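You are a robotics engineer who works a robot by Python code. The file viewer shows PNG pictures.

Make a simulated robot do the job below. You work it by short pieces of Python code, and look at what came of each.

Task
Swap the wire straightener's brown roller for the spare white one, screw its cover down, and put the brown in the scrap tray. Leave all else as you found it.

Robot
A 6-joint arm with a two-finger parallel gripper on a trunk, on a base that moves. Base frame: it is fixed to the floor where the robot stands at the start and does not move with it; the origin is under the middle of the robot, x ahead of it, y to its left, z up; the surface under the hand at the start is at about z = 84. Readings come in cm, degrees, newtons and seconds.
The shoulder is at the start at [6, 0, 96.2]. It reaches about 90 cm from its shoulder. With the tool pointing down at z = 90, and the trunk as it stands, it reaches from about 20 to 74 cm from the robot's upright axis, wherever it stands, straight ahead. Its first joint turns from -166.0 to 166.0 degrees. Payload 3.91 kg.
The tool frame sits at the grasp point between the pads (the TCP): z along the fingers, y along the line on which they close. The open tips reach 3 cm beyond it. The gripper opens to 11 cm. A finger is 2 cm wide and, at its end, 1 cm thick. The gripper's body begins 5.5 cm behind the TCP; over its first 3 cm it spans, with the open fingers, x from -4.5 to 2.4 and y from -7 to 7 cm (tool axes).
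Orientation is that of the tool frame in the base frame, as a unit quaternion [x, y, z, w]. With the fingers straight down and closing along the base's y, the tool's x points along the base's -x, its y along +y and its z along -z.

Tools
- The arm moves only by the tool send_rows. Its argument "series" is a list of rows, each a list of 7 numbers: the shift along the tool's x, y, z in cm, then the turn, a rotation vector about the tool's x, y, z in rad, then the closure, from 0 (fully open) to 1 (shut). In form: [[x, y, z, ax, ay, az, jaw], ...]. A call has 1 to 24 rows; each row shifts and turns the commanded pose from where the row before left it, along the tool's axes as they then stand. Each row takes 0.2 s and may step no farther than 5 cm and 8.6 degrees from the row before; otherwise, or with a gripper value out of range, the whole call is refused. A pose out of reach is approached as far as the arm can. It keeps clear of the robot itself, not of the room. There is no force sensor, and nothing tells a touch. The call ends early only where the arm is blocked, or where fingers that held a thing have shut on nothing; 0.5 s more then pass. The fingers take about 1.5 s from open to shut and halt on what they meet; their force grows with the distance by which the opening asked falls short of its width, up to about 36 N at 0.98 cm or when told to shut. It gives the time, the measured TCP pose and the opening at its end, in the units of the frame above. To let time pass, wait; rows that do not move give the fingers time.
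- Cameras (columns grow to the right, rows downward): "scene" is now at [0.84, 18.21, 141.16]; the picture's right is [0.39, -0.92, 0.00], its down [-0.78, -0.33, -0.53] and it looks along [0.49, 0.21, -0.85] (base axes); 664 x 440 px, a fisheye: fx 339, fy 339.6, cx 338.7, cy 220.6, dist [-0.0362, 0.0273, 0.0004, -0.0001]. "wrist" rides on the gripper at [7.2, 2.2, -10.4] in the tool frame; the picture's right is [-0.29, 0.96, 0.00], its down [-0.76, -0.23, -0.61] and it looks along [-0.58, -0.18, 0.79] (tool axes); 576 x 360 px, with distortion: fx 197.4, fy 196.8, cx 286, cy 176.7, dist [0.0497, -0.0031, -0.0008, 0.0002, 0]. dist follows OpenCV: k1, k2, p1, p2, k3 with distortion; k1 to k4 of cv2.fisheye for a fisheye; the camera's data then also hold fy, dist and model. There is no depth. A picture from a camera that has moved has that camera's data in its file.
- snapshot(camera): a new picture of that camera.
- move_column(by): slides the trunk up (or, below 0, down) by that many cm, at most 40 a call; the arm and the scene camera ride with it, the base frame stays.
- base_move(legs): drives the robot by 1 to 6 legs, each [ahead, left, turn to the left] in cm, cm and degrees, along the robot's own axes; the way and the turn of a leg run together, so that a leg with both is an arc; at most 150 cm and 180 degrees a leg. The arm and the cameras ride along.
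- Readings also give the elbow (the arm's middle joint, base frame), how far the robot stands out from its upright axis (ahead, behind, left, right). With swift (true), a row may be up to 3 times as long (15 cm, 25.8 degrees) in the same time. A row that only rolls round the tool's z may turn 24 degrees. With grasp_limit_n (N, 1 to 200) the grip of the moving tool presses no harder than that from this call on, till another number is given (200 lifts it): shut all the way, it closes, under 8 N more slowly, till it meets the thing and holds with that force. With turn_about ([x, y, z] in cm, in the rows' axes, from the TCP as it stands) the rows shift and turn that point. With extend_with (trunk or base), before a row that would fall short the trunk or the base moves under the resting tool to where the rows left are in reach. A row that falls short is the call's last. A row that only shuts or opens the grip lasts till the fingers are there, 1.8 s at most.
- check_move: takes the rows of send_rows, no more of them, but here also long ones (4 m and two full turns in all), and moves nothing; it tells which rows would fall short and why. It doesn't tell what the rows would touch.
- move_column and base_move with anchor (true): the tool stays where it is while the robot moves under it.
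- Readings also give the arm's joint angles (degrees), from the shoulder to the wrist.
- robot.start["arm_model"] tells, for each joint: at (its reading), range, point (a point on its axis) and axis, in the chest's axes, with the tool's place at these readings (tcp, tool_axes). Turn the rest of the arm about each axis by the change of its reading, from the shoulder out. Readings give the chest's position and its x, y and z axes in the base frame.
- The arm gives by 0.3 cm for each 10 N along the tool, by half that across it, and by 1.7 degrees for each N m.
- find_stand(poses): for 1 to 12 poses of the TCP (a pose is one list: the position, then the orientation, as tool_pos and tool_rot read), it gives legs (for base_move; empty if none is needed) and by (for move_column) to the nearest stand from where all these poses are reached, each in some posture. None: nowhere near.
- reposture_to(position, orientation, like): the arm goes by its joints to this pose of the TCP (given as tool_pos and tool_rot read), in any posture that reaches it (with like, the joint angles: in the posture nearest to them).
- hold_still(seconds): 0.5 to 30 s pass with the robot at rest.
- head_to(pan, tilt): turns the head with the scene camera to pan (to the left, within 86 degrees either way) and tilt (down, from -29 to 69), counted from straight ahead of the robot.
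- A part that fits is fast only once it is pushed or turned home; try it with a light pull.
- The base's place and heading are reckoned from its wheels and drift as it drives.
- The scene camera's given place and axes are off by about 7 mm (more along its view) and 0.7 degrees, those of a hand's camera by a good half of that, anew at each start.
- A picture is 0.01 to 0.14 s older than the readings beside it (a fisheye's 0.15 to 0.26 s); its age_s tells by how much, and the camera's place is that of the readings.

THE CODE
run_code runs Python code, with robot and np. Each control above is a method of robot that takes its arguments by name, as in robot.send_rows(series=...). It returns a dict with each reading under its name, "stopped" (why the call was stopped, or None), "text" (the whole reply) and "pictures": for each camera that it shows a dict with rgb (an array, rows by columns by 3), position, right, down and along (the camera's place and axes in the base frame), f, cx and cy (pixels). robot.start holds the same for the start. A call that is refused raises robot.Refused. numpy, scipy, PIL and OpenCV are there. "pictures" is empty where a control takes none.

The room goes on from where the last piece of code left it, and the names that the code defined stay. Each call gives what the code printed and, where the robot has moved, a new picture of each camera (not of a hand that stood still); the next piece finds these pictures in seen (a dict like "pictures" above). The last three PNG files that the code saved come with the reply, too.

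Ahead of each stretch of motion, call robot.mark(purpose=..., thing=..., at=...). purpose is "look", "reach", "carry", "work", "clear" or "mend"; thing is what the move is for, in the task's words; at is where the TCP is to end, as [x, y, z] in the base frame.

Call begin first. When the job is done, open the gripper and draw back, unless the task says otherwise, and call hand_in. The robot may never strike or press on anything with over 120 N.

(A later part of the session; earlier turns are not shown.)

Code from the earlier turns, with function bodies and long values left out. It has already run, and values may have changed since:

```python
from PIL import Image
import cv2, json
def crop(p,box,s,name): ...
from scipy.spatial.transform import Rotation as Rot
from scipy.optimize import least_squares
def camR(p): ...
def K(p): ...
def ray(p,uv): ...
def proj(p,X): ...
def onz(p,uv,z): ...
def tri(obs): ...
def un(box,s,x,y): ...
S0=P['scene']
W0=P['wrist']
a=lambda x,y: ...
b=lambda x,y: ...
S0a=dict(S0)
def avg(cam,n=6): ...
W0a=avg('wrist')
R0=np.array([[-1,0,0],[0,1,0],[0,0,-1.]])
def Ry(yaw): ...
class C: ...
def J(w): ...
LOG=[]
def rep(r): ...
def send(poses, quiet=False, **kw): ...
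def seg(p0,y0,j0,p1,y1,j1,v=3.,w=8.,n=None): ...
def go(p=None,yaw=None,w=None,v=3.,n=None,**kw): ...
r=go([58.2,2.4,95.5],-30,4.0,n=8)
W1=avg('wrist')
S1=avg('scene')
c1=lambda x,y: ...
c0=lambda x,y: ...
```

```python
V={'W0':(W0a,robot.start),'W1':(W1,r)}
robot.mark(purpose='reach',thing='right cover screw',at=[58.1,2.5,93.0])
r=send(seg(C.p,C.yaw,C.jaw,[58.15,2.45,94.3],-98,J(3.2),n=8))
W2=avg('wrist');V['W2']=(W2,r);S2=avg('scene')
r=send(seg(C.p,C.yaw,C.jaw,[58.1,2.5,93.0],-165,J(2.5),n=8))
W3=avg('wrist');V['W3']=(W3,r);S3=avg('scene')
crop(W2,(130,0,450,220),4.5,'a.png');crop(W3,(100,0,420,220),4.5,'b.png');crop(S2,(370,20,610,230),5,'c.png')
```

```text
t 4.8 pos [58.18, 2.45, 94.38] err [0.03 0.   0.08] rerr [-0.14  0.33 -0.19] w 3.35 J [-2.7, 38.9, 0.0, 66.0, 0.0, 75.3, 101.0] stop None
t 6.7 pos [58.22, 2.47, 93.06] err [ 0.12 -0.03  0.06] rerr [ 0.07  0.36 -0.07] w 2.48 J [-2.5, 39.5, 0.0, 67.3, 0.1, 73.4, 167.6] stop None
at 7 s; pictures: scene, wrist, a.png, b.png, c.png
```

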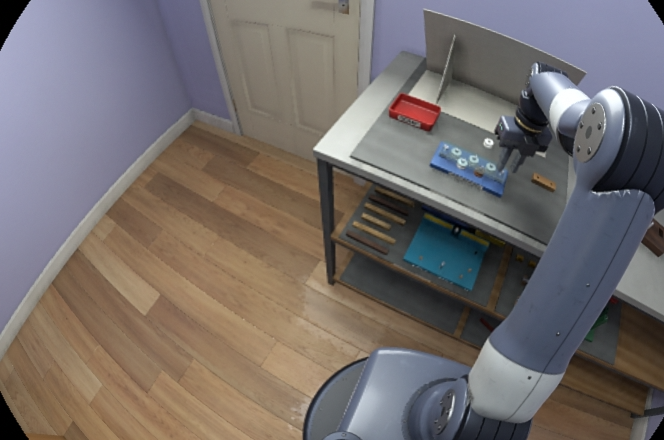

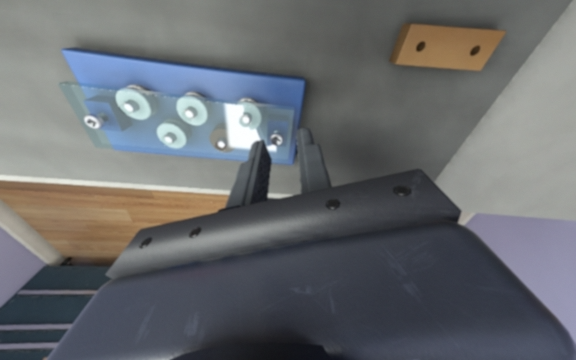

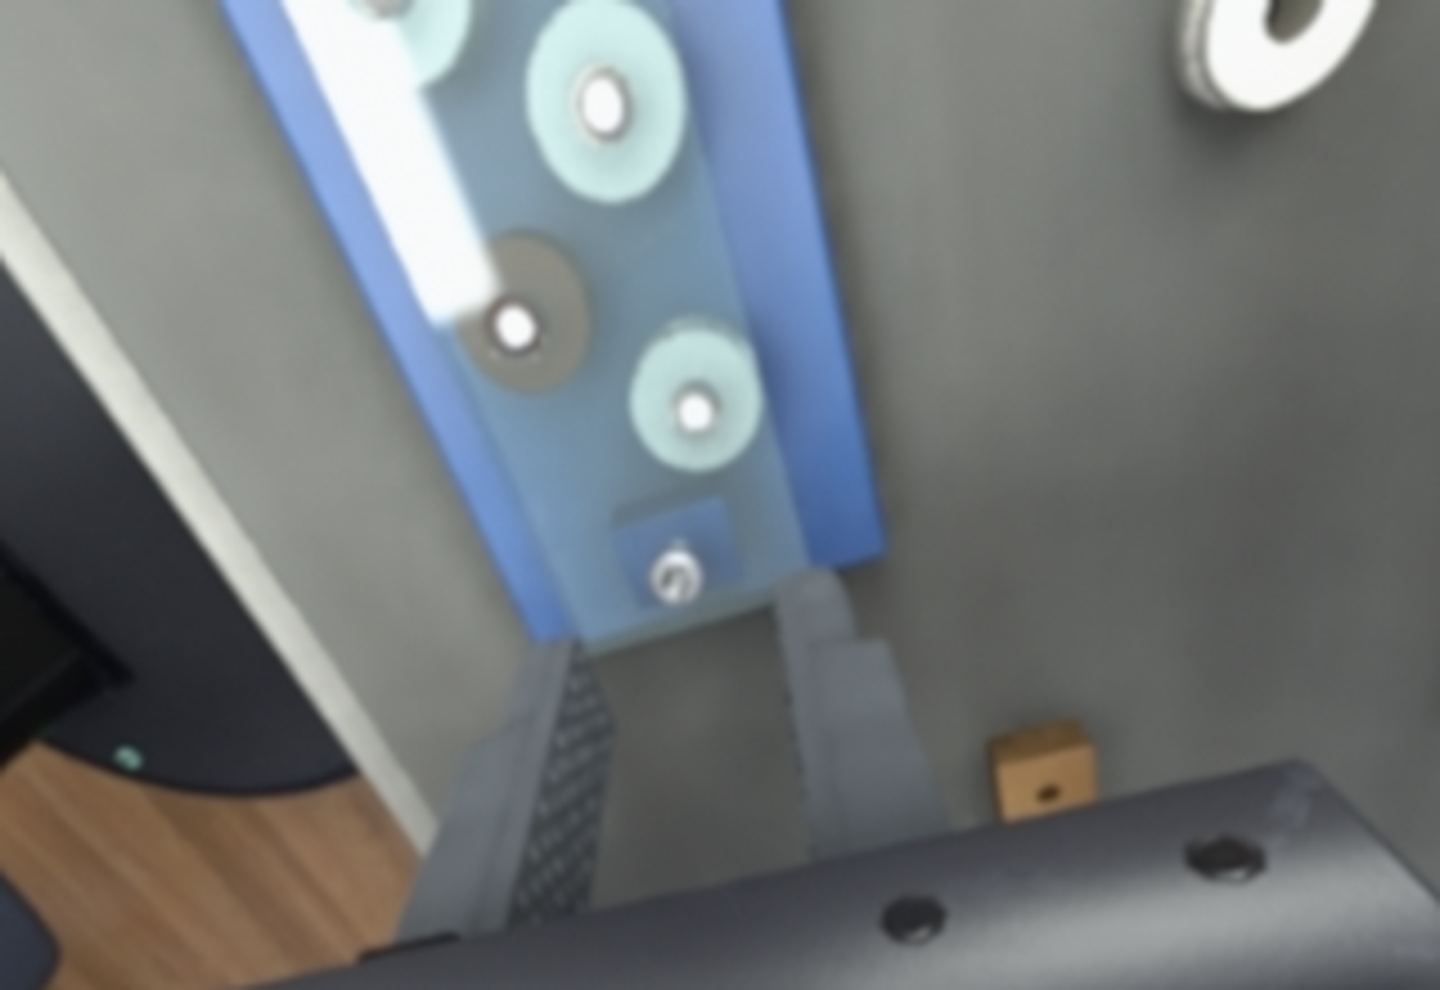

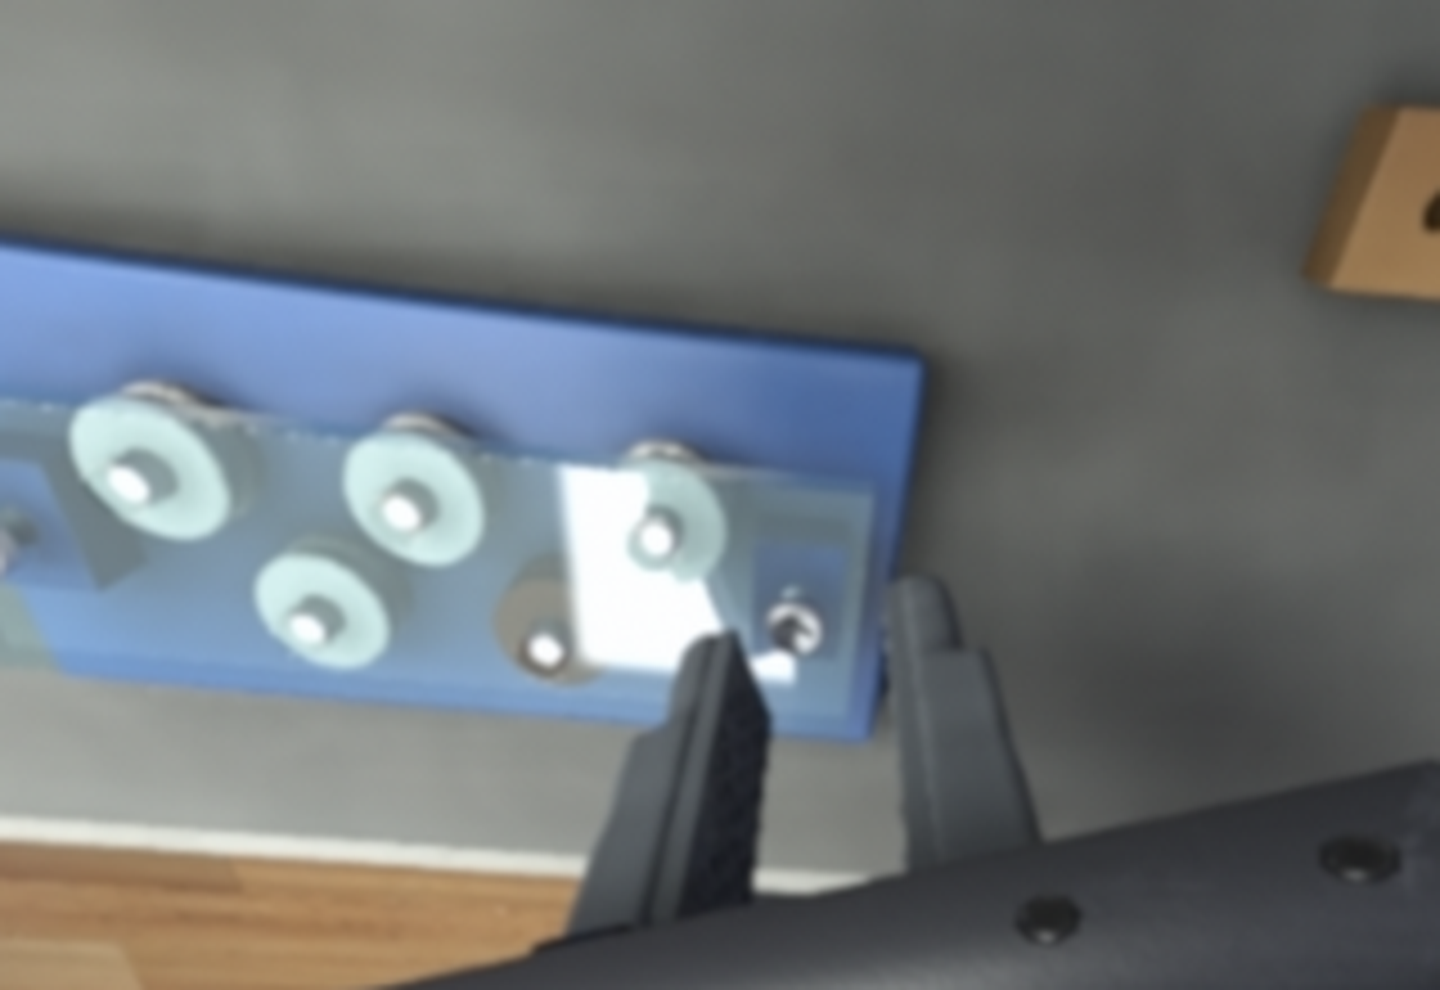

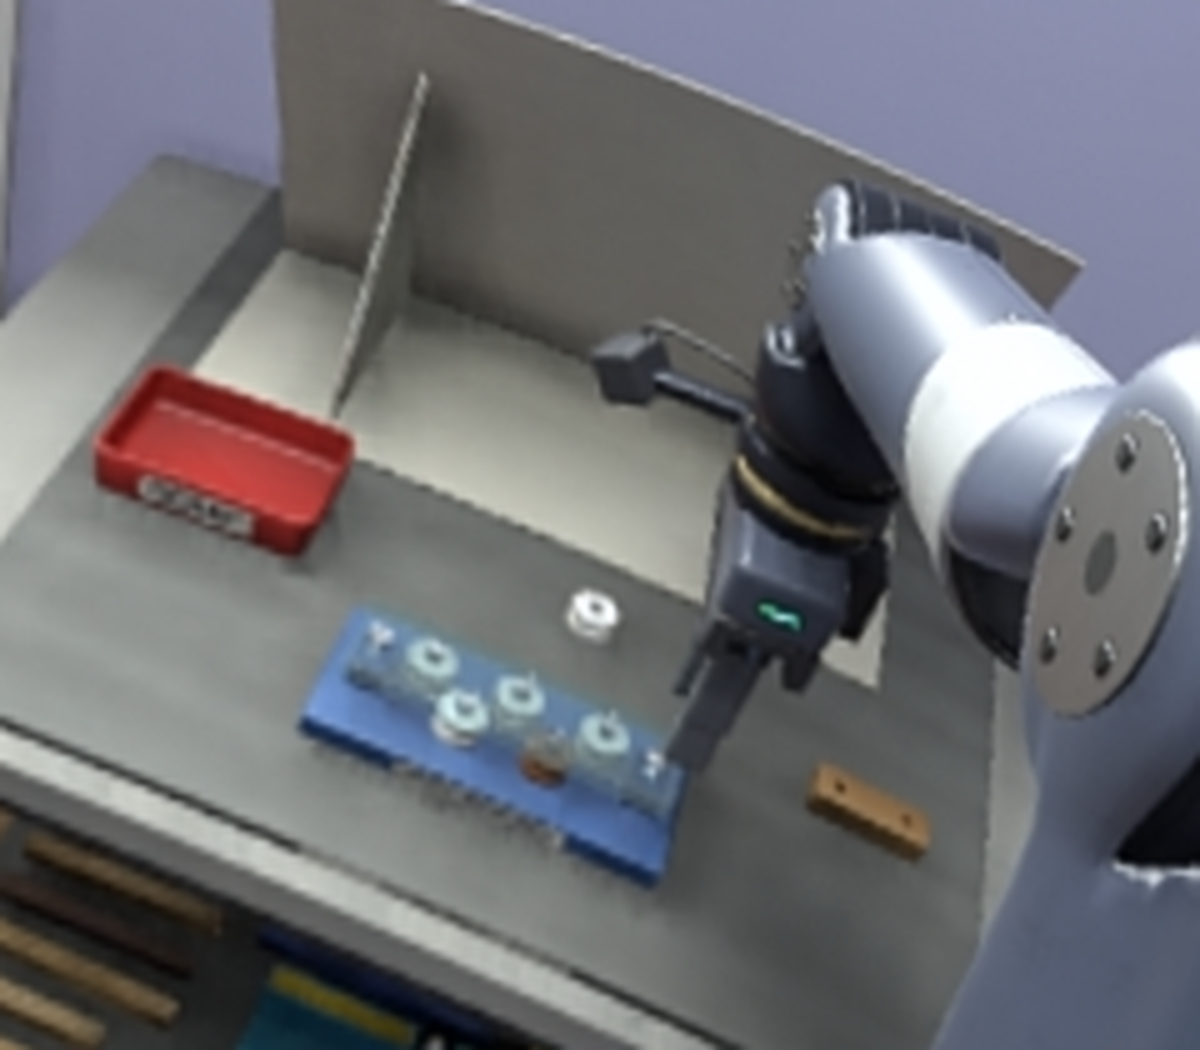

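```python
crop(W3,(50,35,170,160),9,'a.png');crop(W3,(385,10,515,85),9,'b.png');crop(W3,(240,90,330,175),12,'c.png')
for k,(p,r) in V.items():
    Rt=Rot.from_quat(r['tool_rot']).as_matrix()
    print(k,Rt.T@(p['position']-r['tool_pos']),np.degrees(Rot.from_matrix(Rt.T@camR(p)).as_rotvec()))
```

```text
W0 [  7.214   2.116 -10.436] [-25.62  -34.904 102.424]
W1 [  7.179   2.132 -10.308] [-25.771 -34.687 102.51 ]
W2 [  7.043   2.289 -10.425] [-25.661 -34.687 102.737]
W3 [  7.052   2.219 -10.436] [-25.755 -34.696 102.588]
at 7 s; pictures: a.png, b.png, c.png
```

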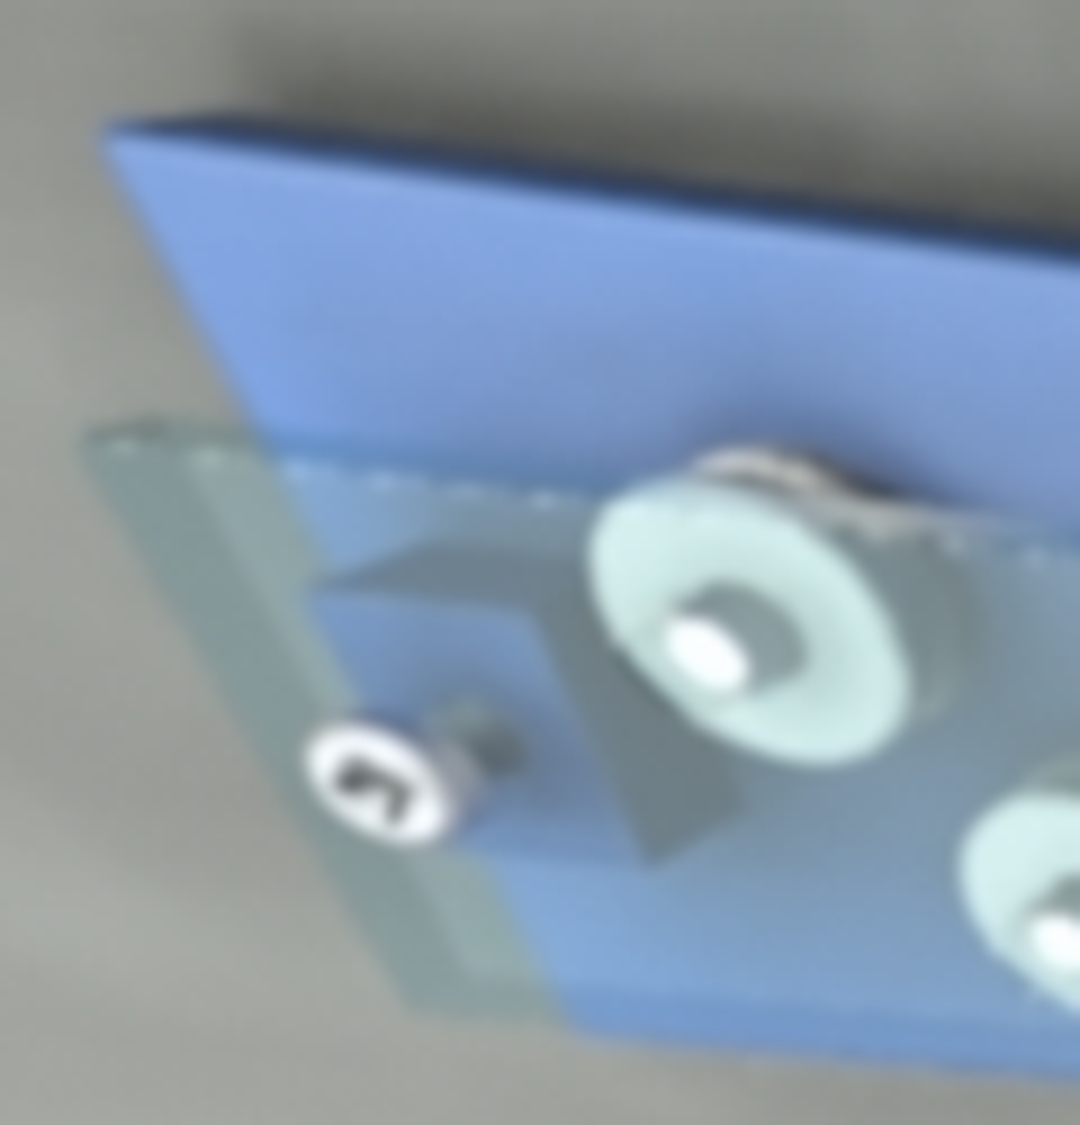

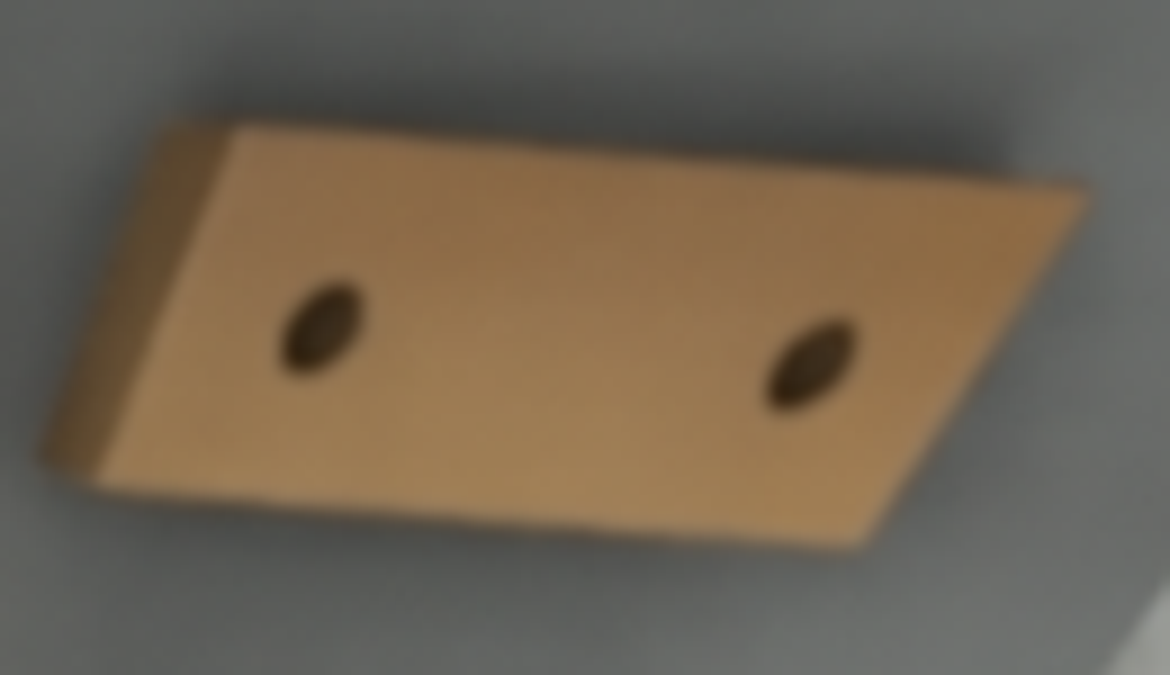

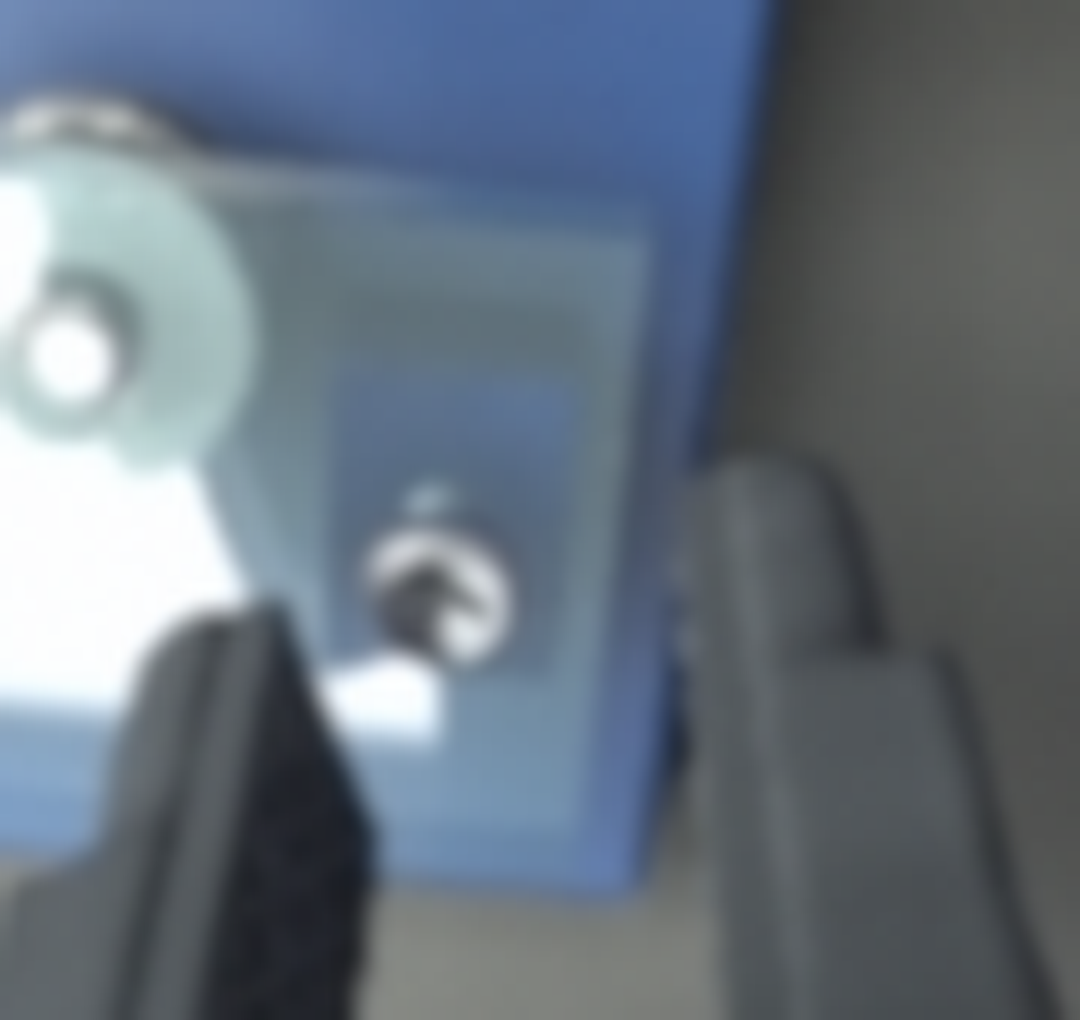

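```python
c2=lambda x,y:un((130,0),4.5,x,y); c3=lambda x,y:un((100,0),4.5,x,y)
c1b=lambda x,y:un((280,0),6,x,y); c1a=lambda x,y:un((262,95),18,x,y)
c3a=lambda x,y:un((50,35),9,x,y); c3b=lambda x,y:un((385,10),9,x,y); c3c=lambda x,y:un((240,90),12,x,y)
OBS={
'pinBrown':{'W0':c0(582,414),'W1':c1(762,156),'W2':c2(516,328),'W3':c3(545,650)},
'pinR':{'W0':c0(456,568),'W1':c1a(994,308),'W2':c2(695,412),'W3':c3c(70,355)},
'pinM':{'W0':c0(733,527),'W1':c1(958,186),'W2':c2(603,104),'W3':c3(401,511)},
'pinL':{'W1':c1b(839,187),'W3':c3a(706,654)},
'pinFL':{'W1':c1b(569,146),'W3':c3(309,627)},
'FR':{'W0':c0(120,250),'W1':c1(368,262),'W2':c2(533,645),'W3':c3c(637,900)},
'BR':{'W0':c0(205,685),'W1':c1(637,551),'W2':c2(887,553),'W3':c3(923,362)},
'BL':{'W1':c1b(1224,88),'W3':c3a(100,135)},
'FL':{'W0':b(785,100),'W3':c3a(580,1035)},
'holeL':{'W0':b(231,390),'W1':c1(472,780),'W2':c2(1048,793),'W3':c3b(322,329)},
'holeR':{'W0':b(158,400),'W3':c3b(811,365)},
'scrR':{'W0':c0(291,554),'W1':c1a(452,503),'W2':c2(676,579),'W3':c3c(441,598)},
}
cmd={'W0':([46.8,3.39,106.99],0),'W1':([58.2,2.4,95.5],-30),'W2':([58.15,2.45,94.3],-98),'W3':([58.1,2.5,93.0],-165)}
for k,(p,r) in V.items():
    Rt=Ry(cmd[k][1]);print(k,Rt.T@(p['position']-cmd[k][0]),np.degrees(Rot.from_matrix(Rt.T@camR(p)).as_rotvec()))
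def fix(p,m):
    q=dict(p);R=camR(p);q['position']=p['position']+R@m[:3];R2=R@Rot.from_rotvec(np.radians(m[3:6])).as_matrix()
    q['right'],q['down'],q['along']=R2.T;return q
def BA(OBS,sp=0.02,sr=0.04,show=True):
    names=list(OBS);vs=sorted({v for o in OBS.values() for v in o})
    X0=[tri([(V[v][0],uv) for v,uv in OBS[n].items()])[0] for n in names]
    def f(x):
        m=x[:6];e=x[6:6+6*len(vs)].reshape(-1,6);X=x[6+6*len(vs):].reshape(-1,3)
        cams={v:fix(V[v][0],m+e[i]) for i,v in enumerate(vs)}
        res=[m[:3]/0.25,m[3:]/0.3,(e[:,:3]/sp).ravel(),(e[:,3:]/sr).ravel()]
        for n,Xi in zip(names,X):
            for v,uv in OBS[n].items(): res.append((proj(cams[v],Xi)-uv)/0.3)
        return np.concatenate(res)
    s=least_squares(f,np.r_[np.zeros(6+6*len(vs)),np.ravel(X0)])
    sd=np.sqrt(np.diag(np.linalg.inv(s.jac.T@s.jac)))
    m=s.x[:6];e=s.x[6:6+6*len(vs)].reshape(-1,6);X=dict(zip(names,s.x[6+6*len(vs):].reshape(-1,3)));SD=dict(zip(names,sd[6+6*len(vs):].reshape(-1,3)))
    cams={v:fix(V[v][0],m+e[i]) for i,v in enumerate(vs)}
    if show:
        print('cost',s.cost,'m',m,sd[:6]);print(e)
        for n in names: print(n,X[n],SD[n],[np.round(proj(cams[v],X[n])-uv,1).tolist() for v,uv in OBS[n].items()])
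    return m,X,cams
M,X,cams=BA(OBS)
_=BA(OBS,0.06,0.1)
```

```text
W0 [  7.21   2.11 -10.44] [-25.671 -34.841 102.576]
W1 [  7.21    2.269 -10.52 ] [-25.661 -34.891 102.72 ]
W2 [  7.073   2.399 -10.47 ] [-25.574 -35.148 102.775]
W3 [  7.216   2.317 -10.45 ] [-25.93  -35.083 102.551]
cost 69.2623824489196 m [ 0.181 -0.139 -0.096 -0.286  0.366 -0.627] [0.038 0.16  0.202 0.115 0.115 0.166]
[[ 0.017  0.005 -0.001 -0.007  0.041  0.022]
 [-0.01   0.027  0.019 -0.046 -0.052  0.023]
 [-0.042 -0.022 -0.034  0.026 -0.02  -0.05 ]
 [ 0.036 -0.011  0.015  0.022  0.038 -0.005]]
pinBrown [57.409  7.838 87.789] [0.03  0.037 0.269] [[0.4, 0.2], [-0.1, 0.4], [-0.6, -0.4], [0.6, -0.1]]
pinR [59.635  5.369 87.764] [0.028 0.029 0.27 ] [[-0.1, 0.1], [-0.1, 0.3], [-0.3, -0.3], [0.1, -0.0]]
pinM [60.154  9.774 87.707] [0.037 0.047 0.269] [[-0.0, 0.2], [0.1, 0.4], [-0.5, -0.3], [0.5, -0.1]]
pinL [60.614 14.237 87.713] [0.051 0.072 0.27 ] [[0.2, 0.0], [0.2, 0.0]]
pinFL [57.891 12.291 87.687] [0.043 0.06  0.271] [[0.3, 0.0], [0.3, 0.1]]
FR [53.704  1.514 85.743] [0.031 0.028 0.273] [[0.5, 0.1], [0.2, -1.2], [1.2, 1.4], [-0.3, -0.2]]
BR [62.035  0.532 85.901] [0.034 0.032 0.276] [[-0.2, -0.3], [-0.3, 0.5], [-0.1, -0.2], [-0.3, -0.1]]
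BL [64.014 18.507 85.56 ] [0.07  0.099 0.276] [[-0.6, -0.2], [-0.5, 0.0]]
FL [55.798 19.284 85.763] [0.069 0.078 0.268] [[0.2, 0.1], [0.1, -0.0]]
holeL [63.935 -7.746 85.841] [0.053 0.072 0.279] [[-0.0, -0.0], [-0.1, -0.0], [0.1, 0.1], [-0.1, -0.0]]
holeR [ 63.483 -11.664  85.866] [0.063 0.096 0.28 ] [[0.1, -0.1], [0.0, 0.0]]
scrR [58.125  2.913 88.474] [0.024 0.024 0.268] [[-0.2, -0.1], [-0.1, 0.2], [-0.0, -0.3], [-0.0, 0.1]]
cost 49.569462015556816 m [ 0.284 -0.089 -0.068 -0.165  0.034 -0.312] [0.063 0.171 0.207 0.162 0.169 0.222]
[[ 0.047  0.015 -0.002  0.001  0.069  0.093]
 [-0.032  0.03   0.038 -0.051 -0.157  0.089]
 [-0.066 -0.021 -0.07  -0.043  0.062 -0.159]
 [ 0.068 -0.029  0.03   0.075  0.03  -0.058]]
pinBrown [57.448  7.804 87.78 ] [0.054 0.061 0.286] [[0.4, 0.2], [-0.1, 0.3], [-0.3, -0.4], [0.4, 0.0]]
pinR [59.655  5.316 87.742] [0.054 0.053 0.287] [[-0.1, 0.1], [-0.1, 0.2], [-0.2, -0.2], [0.0, 0.0]]
pinM [60.205  9.724 87.695] [0.065 0.074 0.287] [[0.0, 0.1], [0.2, 0.1], [-0.3, -0.0], [0.2, -0.1]]
pinL [60.706 14.15  87.735] [0.081 0.105 0.289] [[0.2, 0.0], [0.2, 0.0]]
pinFL [57.975 12.238 87.692] [0.069 0.089 0.289] [[0.2, 0.0], [0.2, 0.0]]
FR [53.692  1.502 85.707] [0.05  0.049 0.293] [[0.4, 0.0], [0.2, -1.2], [1.3, 1.2], [-0.3, -0.0]]
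BR [62.022  0.456 85.858] [0.062 0.055 0.295] [[-0.3, -0.3], [-0.2, 0.5], [-0.2, -0.1], [-0.3, -0.1]]
BL [64.138 18.372 85.606] [0.108 0.14  0.299] [[-0.4, -0.1], [-0.3, 0.0]]
FL [55.928 19.252 85.756] [0.098 0.119 0.288] [[0.1, 0.0], [0.0, -0.0]]
holeL [63.862 -7.846 85.786] [0.084 0.097 0.299] [[-0.1, 0.0], [0.2, 0.0], [-0.2, 0.1], [-0.0, -0.1]]
holeR [ 63.381 -11.759  85.804] [0.096 0.126 0.304] [[0.1, -0.1], [0.0, 0.0]]
scrR [58.129  2.868 88.452] [0.047 0.046 0.284] [[-0.3, -0.1], [-0.1, 0.2], [0.0, -0.3], [-0.1, 0.1]]
at 7 s; pictures: none, as the robot has not moved
```

```python
def cropg(p,box,s,name,g=0.6,pts=None,lines=None):
    a=np.clip(p['rgb'],0,255)/255.
    im=Image.fromarray((255*a**g).astype(np.uint8)).crop(box)
    im=np.array(im.resize((int(im.width*s),int(im.height*s)),Image.BICUBIC))
    T=lambda uv:tuple(int(round(t)) for t in ((uv[0]+.5-box[0])*s-.5,(uv[1]+.5-box[1])*s-.5))
    if pts is not None:
        for uv in np.reshape(pts,(-1,2)): cv2.circle(im,T(uv),3,(255,0,0),-1)
    if lines is not None:
        for L in lines:
            for u,v in zip(L[:-1],L[1:]): cv2.line(im,T(u),T(v),(255,0,0),1,cv2.LINE_AA)
    if name: Image.fromarray(im).save(name)
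    return im
# nominal mount
tc=np.mean([Rot.from_quat(r['tool_rot']).as_matrix().T@(p['position']-r['tool_pos']) for p,r in V.values()],0)
Rc=Rot.from_matrix([Rot.from_quat(r['tool_rot']).as_matrix().T@camR(p) for p,r in V.values()]).mean().as_matrix()
print(tc,Rc.T)
def toolcam(m):
    q=dict(W0);q['position']=tc;q['right'],q['down'],q['along']=Rc.T;return fix(q,m)
TC=toolcam(M);print(TC['position'])
def fl(w,TC):
    return [proj(TC,[[1,s*w/2,-1],[1,s*w/2,3],[-1,s*w/2,3],[-1,s*w/2,-1]]) for s in(1,-1)]
i1=cropg(W0a,(170,140,240,220),10,None,lines=fl(11,TC));i2=cropg(W0a,(340,100,410,180),10,None,lines=fl(11,TC))
Image.fromarray(np.hstack([i1,i2])).save('a.png')
cropg(W1,(220,110,350,200),10,'b.png',lines=fl(3.97,TC));cropg(W2,(220,110,350,200),10,'c.png',lines=fl(3.3,TC))
```

```text
[  7.122   2.189 -10.401] [[-0.291  0.957  0.001]
 [-0.76  -0.23  -0.607]
 [-0.581 -0.177  0.794]]
[  7.231   2.411 -10.393]
at 7 s; pictures: a.png, b.png, c.png
```

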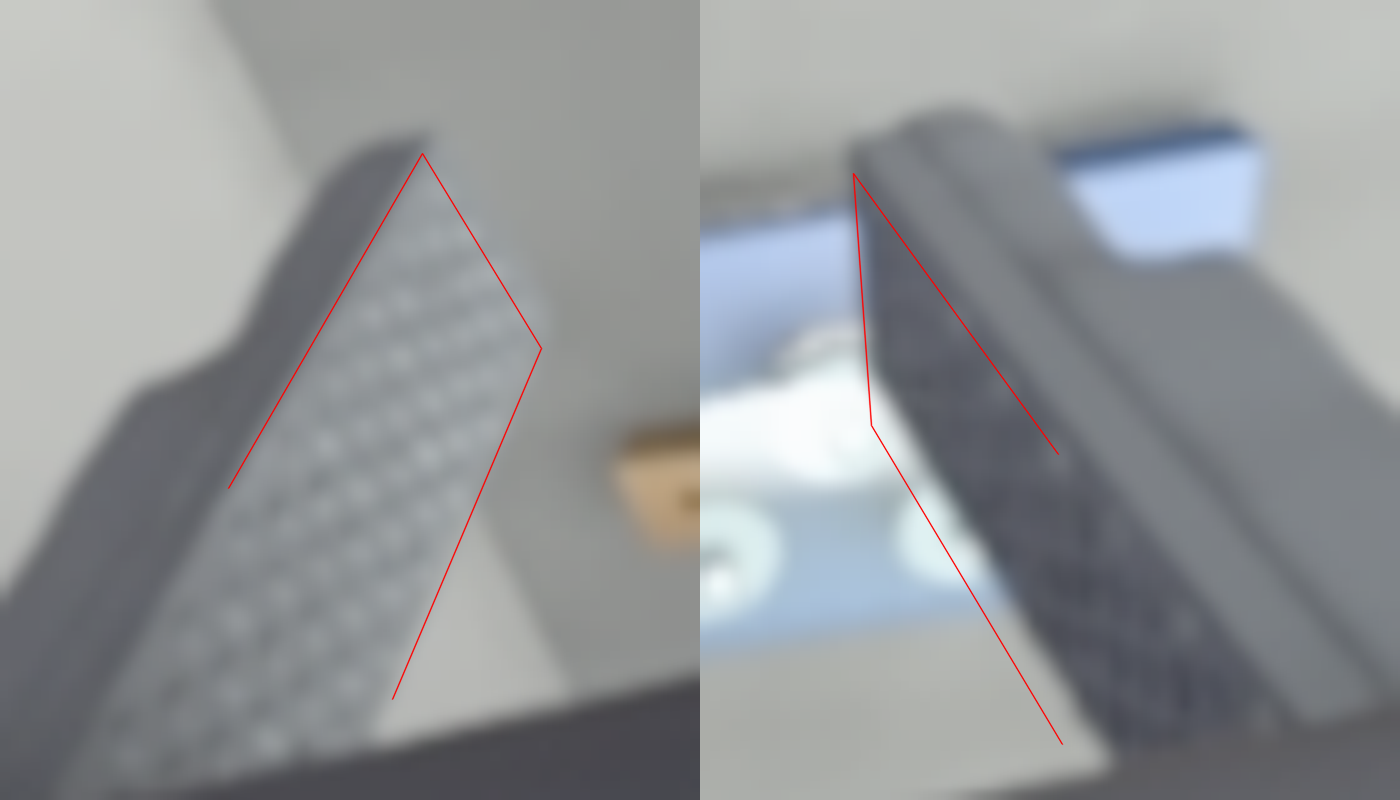

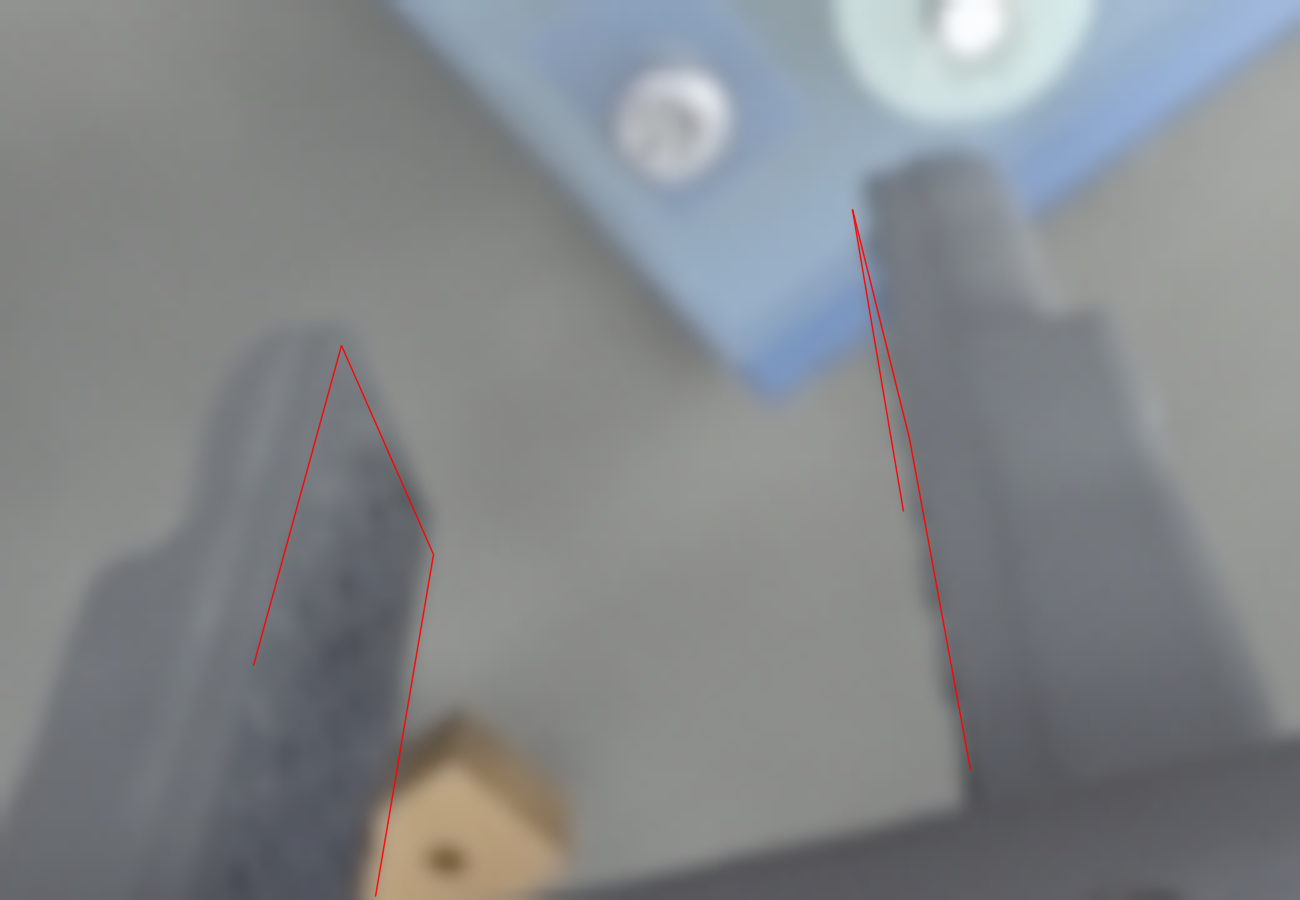

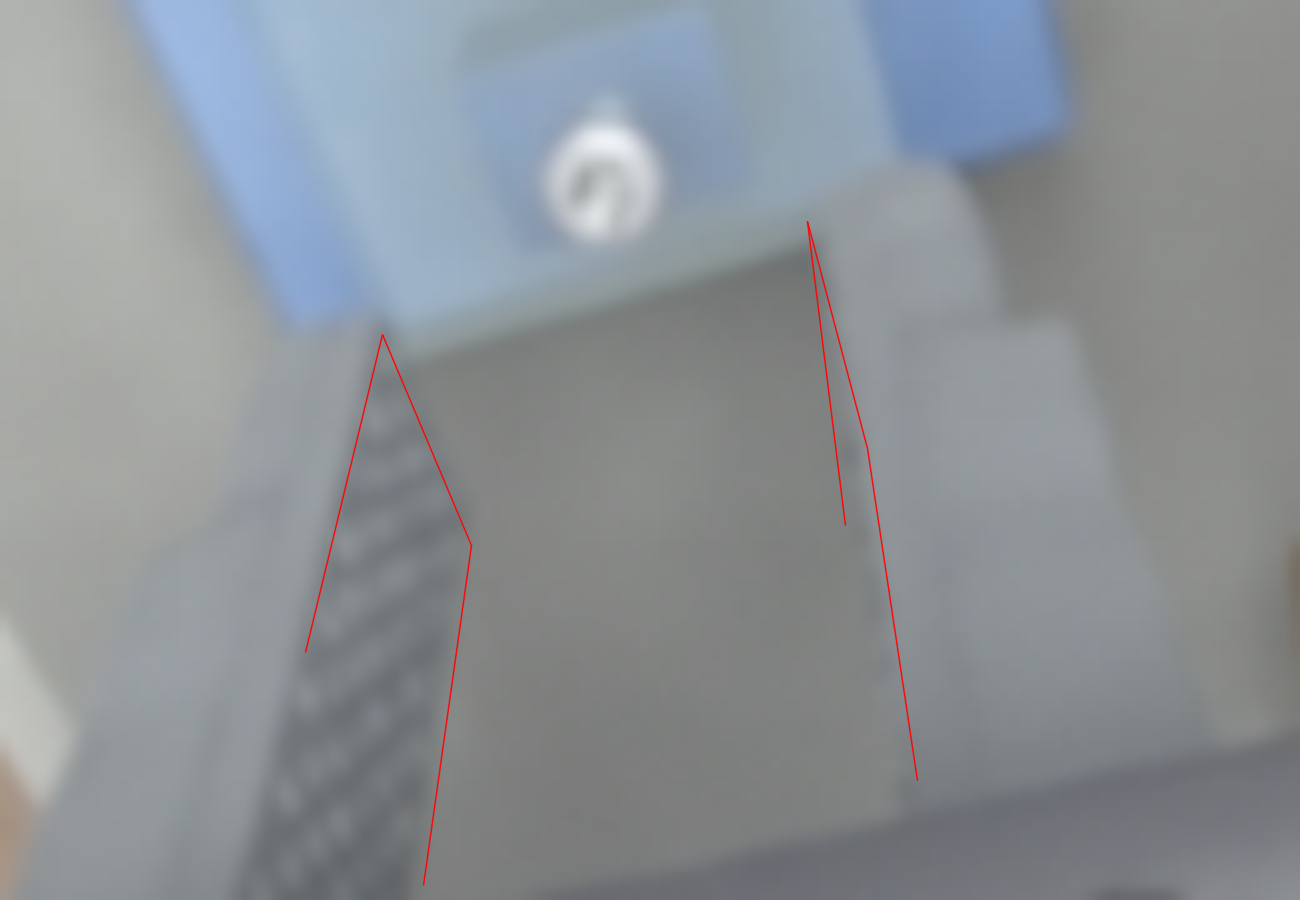

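```python
g1=lambda x,y:un((220,110),10,x,y)
FING=[(1,-5.5,un((170,140),10,432,133)),(-1,-5.5,un((170,140),10,552,312)),(1,5.5,un((340,100),10,150,146)),(-1,5.5,un((340,100),10,173,368)),
(1,-2,g1(346,320)),(-1,-2,g1(436,520)),(1,2,g1(862,178)),(1,-1.65,g1(386,312)),(-1,-1.65,g1(478,510)),(1,1.65,g1(815,192)),
(1,-1.25,c3c(277,598)),(-1,-1.25,c3c(380,835)),(1,1.25,c3c(686,480))]
OBS['FR']['W2']=g1(288,340);OBS['scrR']['W2']=g1(603,186);OBS['scrR']['W1']=g1(672,128)
def BA(OBS,sp=0.03,sr=0.06,show=True,same=()):
    names=list(OBS);vs=sorted({v for o in OBS.values() for v in o})
    X0=[tri([(V[v][0],uv) for v,uv in OBS[n].items()])[0] for n in names]
    k=7+6*len(vs)
    def f(x):
        m=x[:6];hw=x[6];e=x[7:k].reshape(-1,6);X=x[k:].reshape(-1,3)
        cams={v:fix(V[v][0],m+e[i]) for i,v in enumerate(vs)}
        res=[m[:3]/0.3,m[3:]/0.3,[(hw-1)/0.05],(e[:,:3]/sp).ravel(),(e[:,3:]/sr).ravel()]
        T=toolcam(m)
        res.append(((proj(T,[[s*hw,y,3] for s,y,uv in FING])-[uv for s,y,uv in FING])/0.6).ravel())
        for v in vs:
            ii=[i for i,n in enumerate(names) if v in OBS[n]]
            res.append(((proj(cams[v],X[ii])-[OBS[names[i]][v] for i in ii])/np.array([[0.7 if names[i] in('FR','BR','FL','BL') else 0.3] for i in ii])).ravel())
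        for grp in same:
            z=np.array([X[names.index(n),2] for n in grp]);res.append((z-z.mean())/0.01)
        return np.concatenate(res)
    s=least_squares(f,np.r_[np.zeros(6),1,np.zeros(6*len(vs)),np.ravel(X0)])
    sd=np.sqrt(np.diag(np.linalg.inv(s.jac.T@s.jac)))
    m=s.x[:6];e=s.x[7:k].reshape(-1,6);X=dict(zip(names,s.x[k:].reshape(-1,3)));SD=dict(zip(names,sd[k:].reshape(-1,3)))
    cams={v:fix(V[v][0],m+e[i]) for i,v in enumerate(vs)}
    if show:
        print('cost',s.cost,'m',m,sd[:6],'hw',s.x[6]);print(vs);print(e)
        print(np.round(proj(toolcam(m),[[a*s.x[6],y,3] for a,y,uv in FING])-[uv for a,y,uv in FING],1).tolist())
        for n in names: print(n,X[n],SD[n],[np.round(proj(cams[v],X[n])-uv,1).tolist() for v,uv in OBS[n].items()])
    return m,X,cams
SAME=[['pinBrown','pinR','pinM','pinL','pinFL'],['FR','BR','BL','FL'],['holeL','holeR']]
M,X,cams=BA(OBS,same=SAME);TC=toolcam(M);print(TC['position'])
X['scrL']=onz(cams['W3'],c3a(377,785),X['scrR'][2]);print(X['scrL'],np.linalg.norm(X['scrL']-X['scrR']))
def circ(c,r,z=None):
    t=np.linspace(0,2*np.pi,40);return np.c_[c[0]+r*np.cos(t),c[1]+r*np.sin(t),np.full(40,c[2] if z is None else z)]
s=X['scrL']
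cropg(W3,(50,70,130,155),13,'a.png',g=1,lines=[proj(cams['W3'],circ(s,.5)),proj(cams['W3'],circ(s,.5,s[2]-.5)),proj(cams['W3'],circ(s,.25,s[2]-1.0))])
```

```text
cost 39.95602853614274 m [ 0.17   0.181 -0.18  -0.111  0.237 -0.255] [0.033 0.038 0.053 0.131 0.115 0.141] hw 0.9383701651010464
['W0', 'W1', 'W2', 'W3']
[[ 0.029  0.012  0.006 -0.021  0.073  0.031]
 [-0.02   0.012  0.02  -0.025 -0.077  0.032]
 [-0.053 -0.036 -0.042  0.045 -0.036 -0.037]
 [ 0.066 -0.008  0.001  0.022  0.071 -0.041]]
[[0.3, -0.1], [-0.5, 0.3], [0.2, -0.6], [-0.2, 1.0], [0.2, 0.0], [-0.1, -0.2], [-0.4, 0.2], [0.5, -0.3], [-0.3, -0.2], [-0.4, 0.1], [0.9, -0.3], [0.5, 0.0], [-1.3, 0.7]]
pinBrown [57.43   7.745 88.248] [0.03  0.029 0.061] [[0.4, 0.2], [-0.1, -0.0], [-0.3, -0.3], [0.7, -0.2]]
pinR [59.604  5.299 88.246] [0.028 0.028 0.061] [[-0.0, 0.1], [-0.1, -0.0], [-0.1, -0.2], [0.2, -0.1]]
pinM [60.147  9.634 88.243] [0.033 0.034 0.061] [[-0.0, 0.3], [0.3, 0.2], [-0.3, 0.0], [0.2, -0.0]]
pinL [60.632 14.002 88.244] [0.043 0.05  0.061] [[-0.0, 0.0], [-0.0, 0.0]]
pinFL [57.945 12.099 88.242] [0.039 0.042 0.061] [[0.2, 0.1], [0.1, 0.3]]
FR [53.734  1.513 86.234] [0.049 0.049 0.084] [[0.6, 0.3], [0.0, -1.3], [1.2, 1.1], [-0.1, -0.2]]
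BR [61.935  0.48  86.236] [0.044 0.049 0.084] [[-0.3, -0.7], [-0.6, -0.2], [-0.2, -0.4], [0.1, -0.6]]
BL [63.97  18.131 86.233] [0.062 0.078 0.084] [[-1.0, 0.1], [-1.2, 0.6]]
FL [55.884 19.065 86.234] [0.081 0.085 0.084] [[-0.3, 0.0], [-0.2, 0.2]]
holeL [63.758 -7.688 86.308] [0.044 0.062 0.091] [[0.1, -0.1], [-0.2, -0.0], [0.2, 0.2], [-0.1, -0.1]]
holeR [ 63.282 -11.595  86.308] [0.053 0.08  0.092] [[0.2, -0.2], [0.1, 0.0]]
scrR [58.102  2.896 88.955] [0.026 0.027 0.066] [[-0.0, -0.1], [-0.1, 0.0], [0.1, -0.1], [-0.1, 0.1]]
[  7.039   2.342 -10.654]
[59.796 16.635 88.955] 13.843483406279278
at 7 s; pictures: a.png
```

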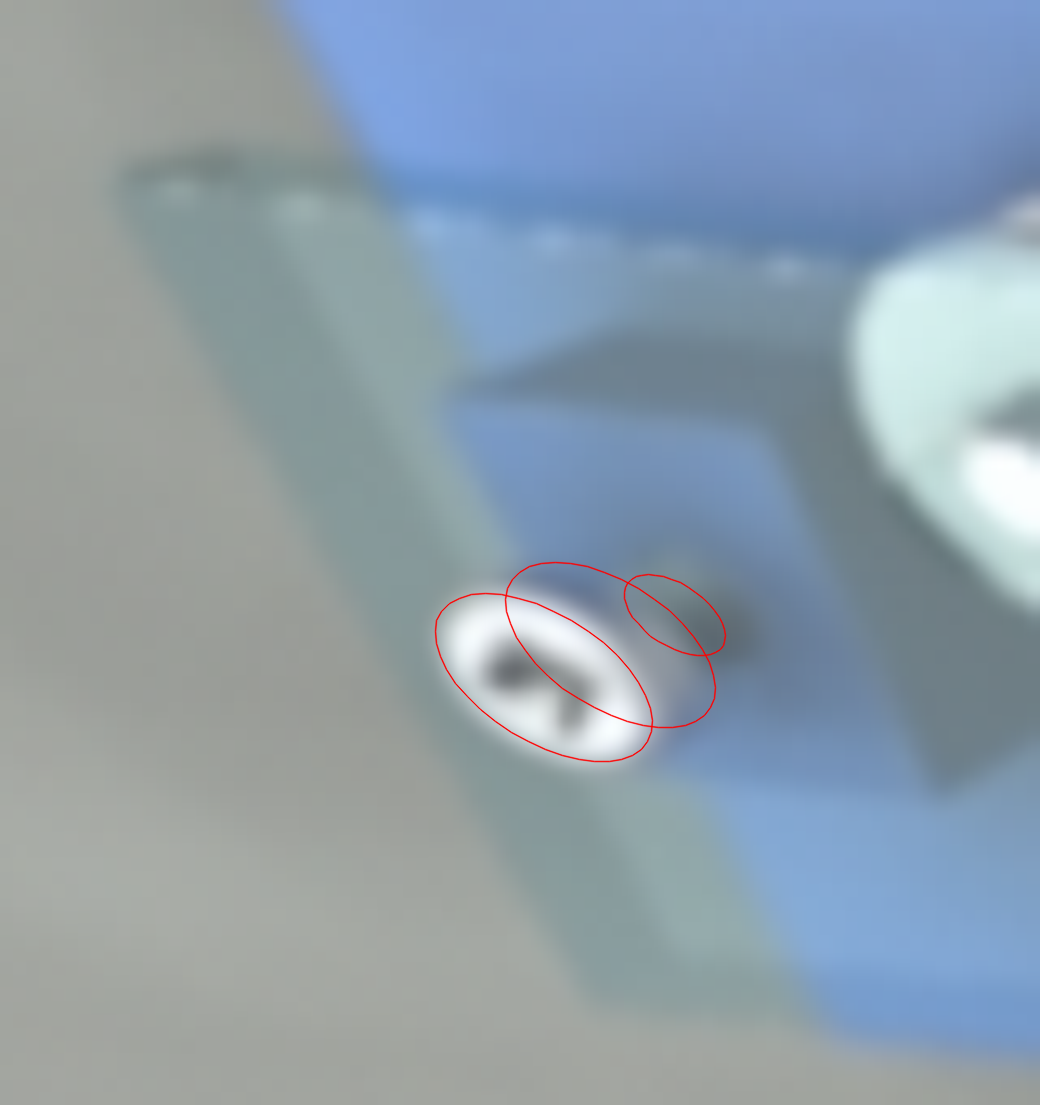

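```python
h3=lambda x,y:un((50,70),13,x,y)
T=lambda **k:tri([(cams[v],uv) for v,uv in k.items()])
print('cover FR top',*T(W1=c1(443,352),W2=g1(415,360),W3=c3c(585,870)))
print('post FLtop',*T(W1=c1a(430,130),W2=g1(457,80)))
print('post BLtop',*T(W1=c1a(720,460),W2=g1(705,5),W3=c3c(335,360)))
print('white top',*T(W1=c1(1049,598),W2=c2(1296,3)))
cen=(X['scrL']+X['scrR'])/2;U=(X['scrL']-X['scrR']);U/=np.linalg.norm(U);Nn=np.array([U[1],-U[0],0])
print(cen,U,np.degrees(np.arctan2(-U[0],U[1])))
loc=lambda p:np.array([(p-cen)@Nn,(p-cen)@U,p[2]])
for n in X: print(n,loc(X[n]))
for z in (88.2,88.4,88.6):
    print(z,[loc(onz(cams[v],uv,z))[:2] for v,uv in [('W3',h3(115,182)),('W3',h3(600,1008)),('W3',c3c(655,240)),('W1',c1(443,352)),('W2',g1(415,360))]])
for z in (87.6,87.8,88):
    print(z,[loc(onz(cams[v],uv,z))[:2] for v,uv in [('W3',h3(440,398)),('W3',h3(765,430)),('W3',h3(937,800)),('W3',c3c(335,360)),('W3',c3c(585,380)),('W2',g1(457,80))]])
# block bottom -> mat height
t=onz(cams['W3'],c3b(95,490),X['holeL'][2]);print(t,[ (z,proj(cams['W3'],[t[0],t[1],z])) for z in (84.5,84.8,85.1)],c3b(35,465))
def ortho(p,z,c,half=(5,10),s=60,ax=None):
    n,u=(Nn,U) if ax is None else ax
    a=np.arange(-half[0]*s,half[0]*s)/s;bb=np.arange(-half[1]*s,half[1]*s)/s
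    B,A=np.meshgrid(-bb,-a)
    Pts=np.array([c[0],c[1],z])+A[...,None]*n+B[...,None]*u
    uv=proj(p,Pts.reshape(-1,3)).reshape(*A.shape,2).astype(np.float32)
    return np.clip(cv2.remap(p['rgb'].astype(np.float32),uv[...,0],uv[...,1],cv2.INTER_CUBIC),0,255).astype(np.uint8)
Image.fromarray(np.vstack([ortho(cams[v],88.4,cen,(4,10)) for v in('W1','W2','W3')])).save('a.png')
```

```text
cover FR top [55.605  1.914 88.572] [array([ 0.5, -0.2]), array([-0.3,  0.3]), array([ 0.4, -0.1])]
post FLtop [57.049  3.846 87.64 ] [array([-0.,  0.]), array([-0., -0.])]
post BLtop [59.344  3.614 87.75 ] [array([-0.4,  0.6]), array([-0.5, -0.5]), array([-0.2, -0.2])]
white top [70.18   6.175 86.093] [array([-0.4,  0.5]), array([-0.4, -1.1])]
[58.949  9.765 88.955] [0.122 0.992 0.   ] -7.029945808138365
pinBrown [-1.261 -2.191 88.248]
pinR [ 1.196 -4.353 88.246]
pinM [ 1.205  0.016 88.243]
pinL [ 1.151  4.41  88.244]
pinFL [-1.283  2.193 88.242]
FR [-4.166 -8.828 86.234]
BR [ 4.1   -8.85  86.236]
BL [ 3.959  8.918 86.233]
FL [-4.18   8.854 86.234]
holeL [  6.909 -16.734  86.308]
holeR [  6.914 -20.669  86.308]
scrR [ 0.    -6.922 88.955]
scrL [ 0.     6.922 88.955]
88.2 [array([2.275, 8.385]), array([-2.741,  8.42 ]), array([ 2.316, -8.146]), array([-2.315, -8.37 ]), array([-2.432, -8.359])]
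88.4 [array([2.344, 8.186]), array([-2.608,  8.221]), array([ 2.384, -8.131]), array([-2.35 , -8.304]), array([-2.371, -8.263])]
88.6 [array([2.413, 7.988]), array([-2.474,  8.022]), array([ 2.452, -8.116]), array([-2.384, -8.238]), array([-2.309, -8.168])]
87.6 [array([1.048, 7.91 ]), array([1.079, 6.189]), array([-1.284,  6.201]), array([ 1.067, -6.065]), array([ 1.093, -7.82 ]), array([-1.17 , -6.123])]
87.8 [array([1.13 , 7.725]), array([1.16 , 6.025]), array([-1.174,  6.037]), array([ 1.149, -6.077]), array([ 1.173, -7.81 ]), array([-1.125, -6.057])]
88 [array([1.211, 7.54 ]), array([1.241, 5.861]), array([-1.064,  5.873]), array([ 1.23 , -6.088]), array([ 1.254, -7.799]), array([-1.08 , -5.991])]
[62.73  -6.295 86.308] [(84.5, array([385.723,  60.335])), (84.8, array([387.166,  60.901])), (85.1, array([388.653,  61.482]))] [388.444  61.222]
at 7 s; pictures: a.png
```

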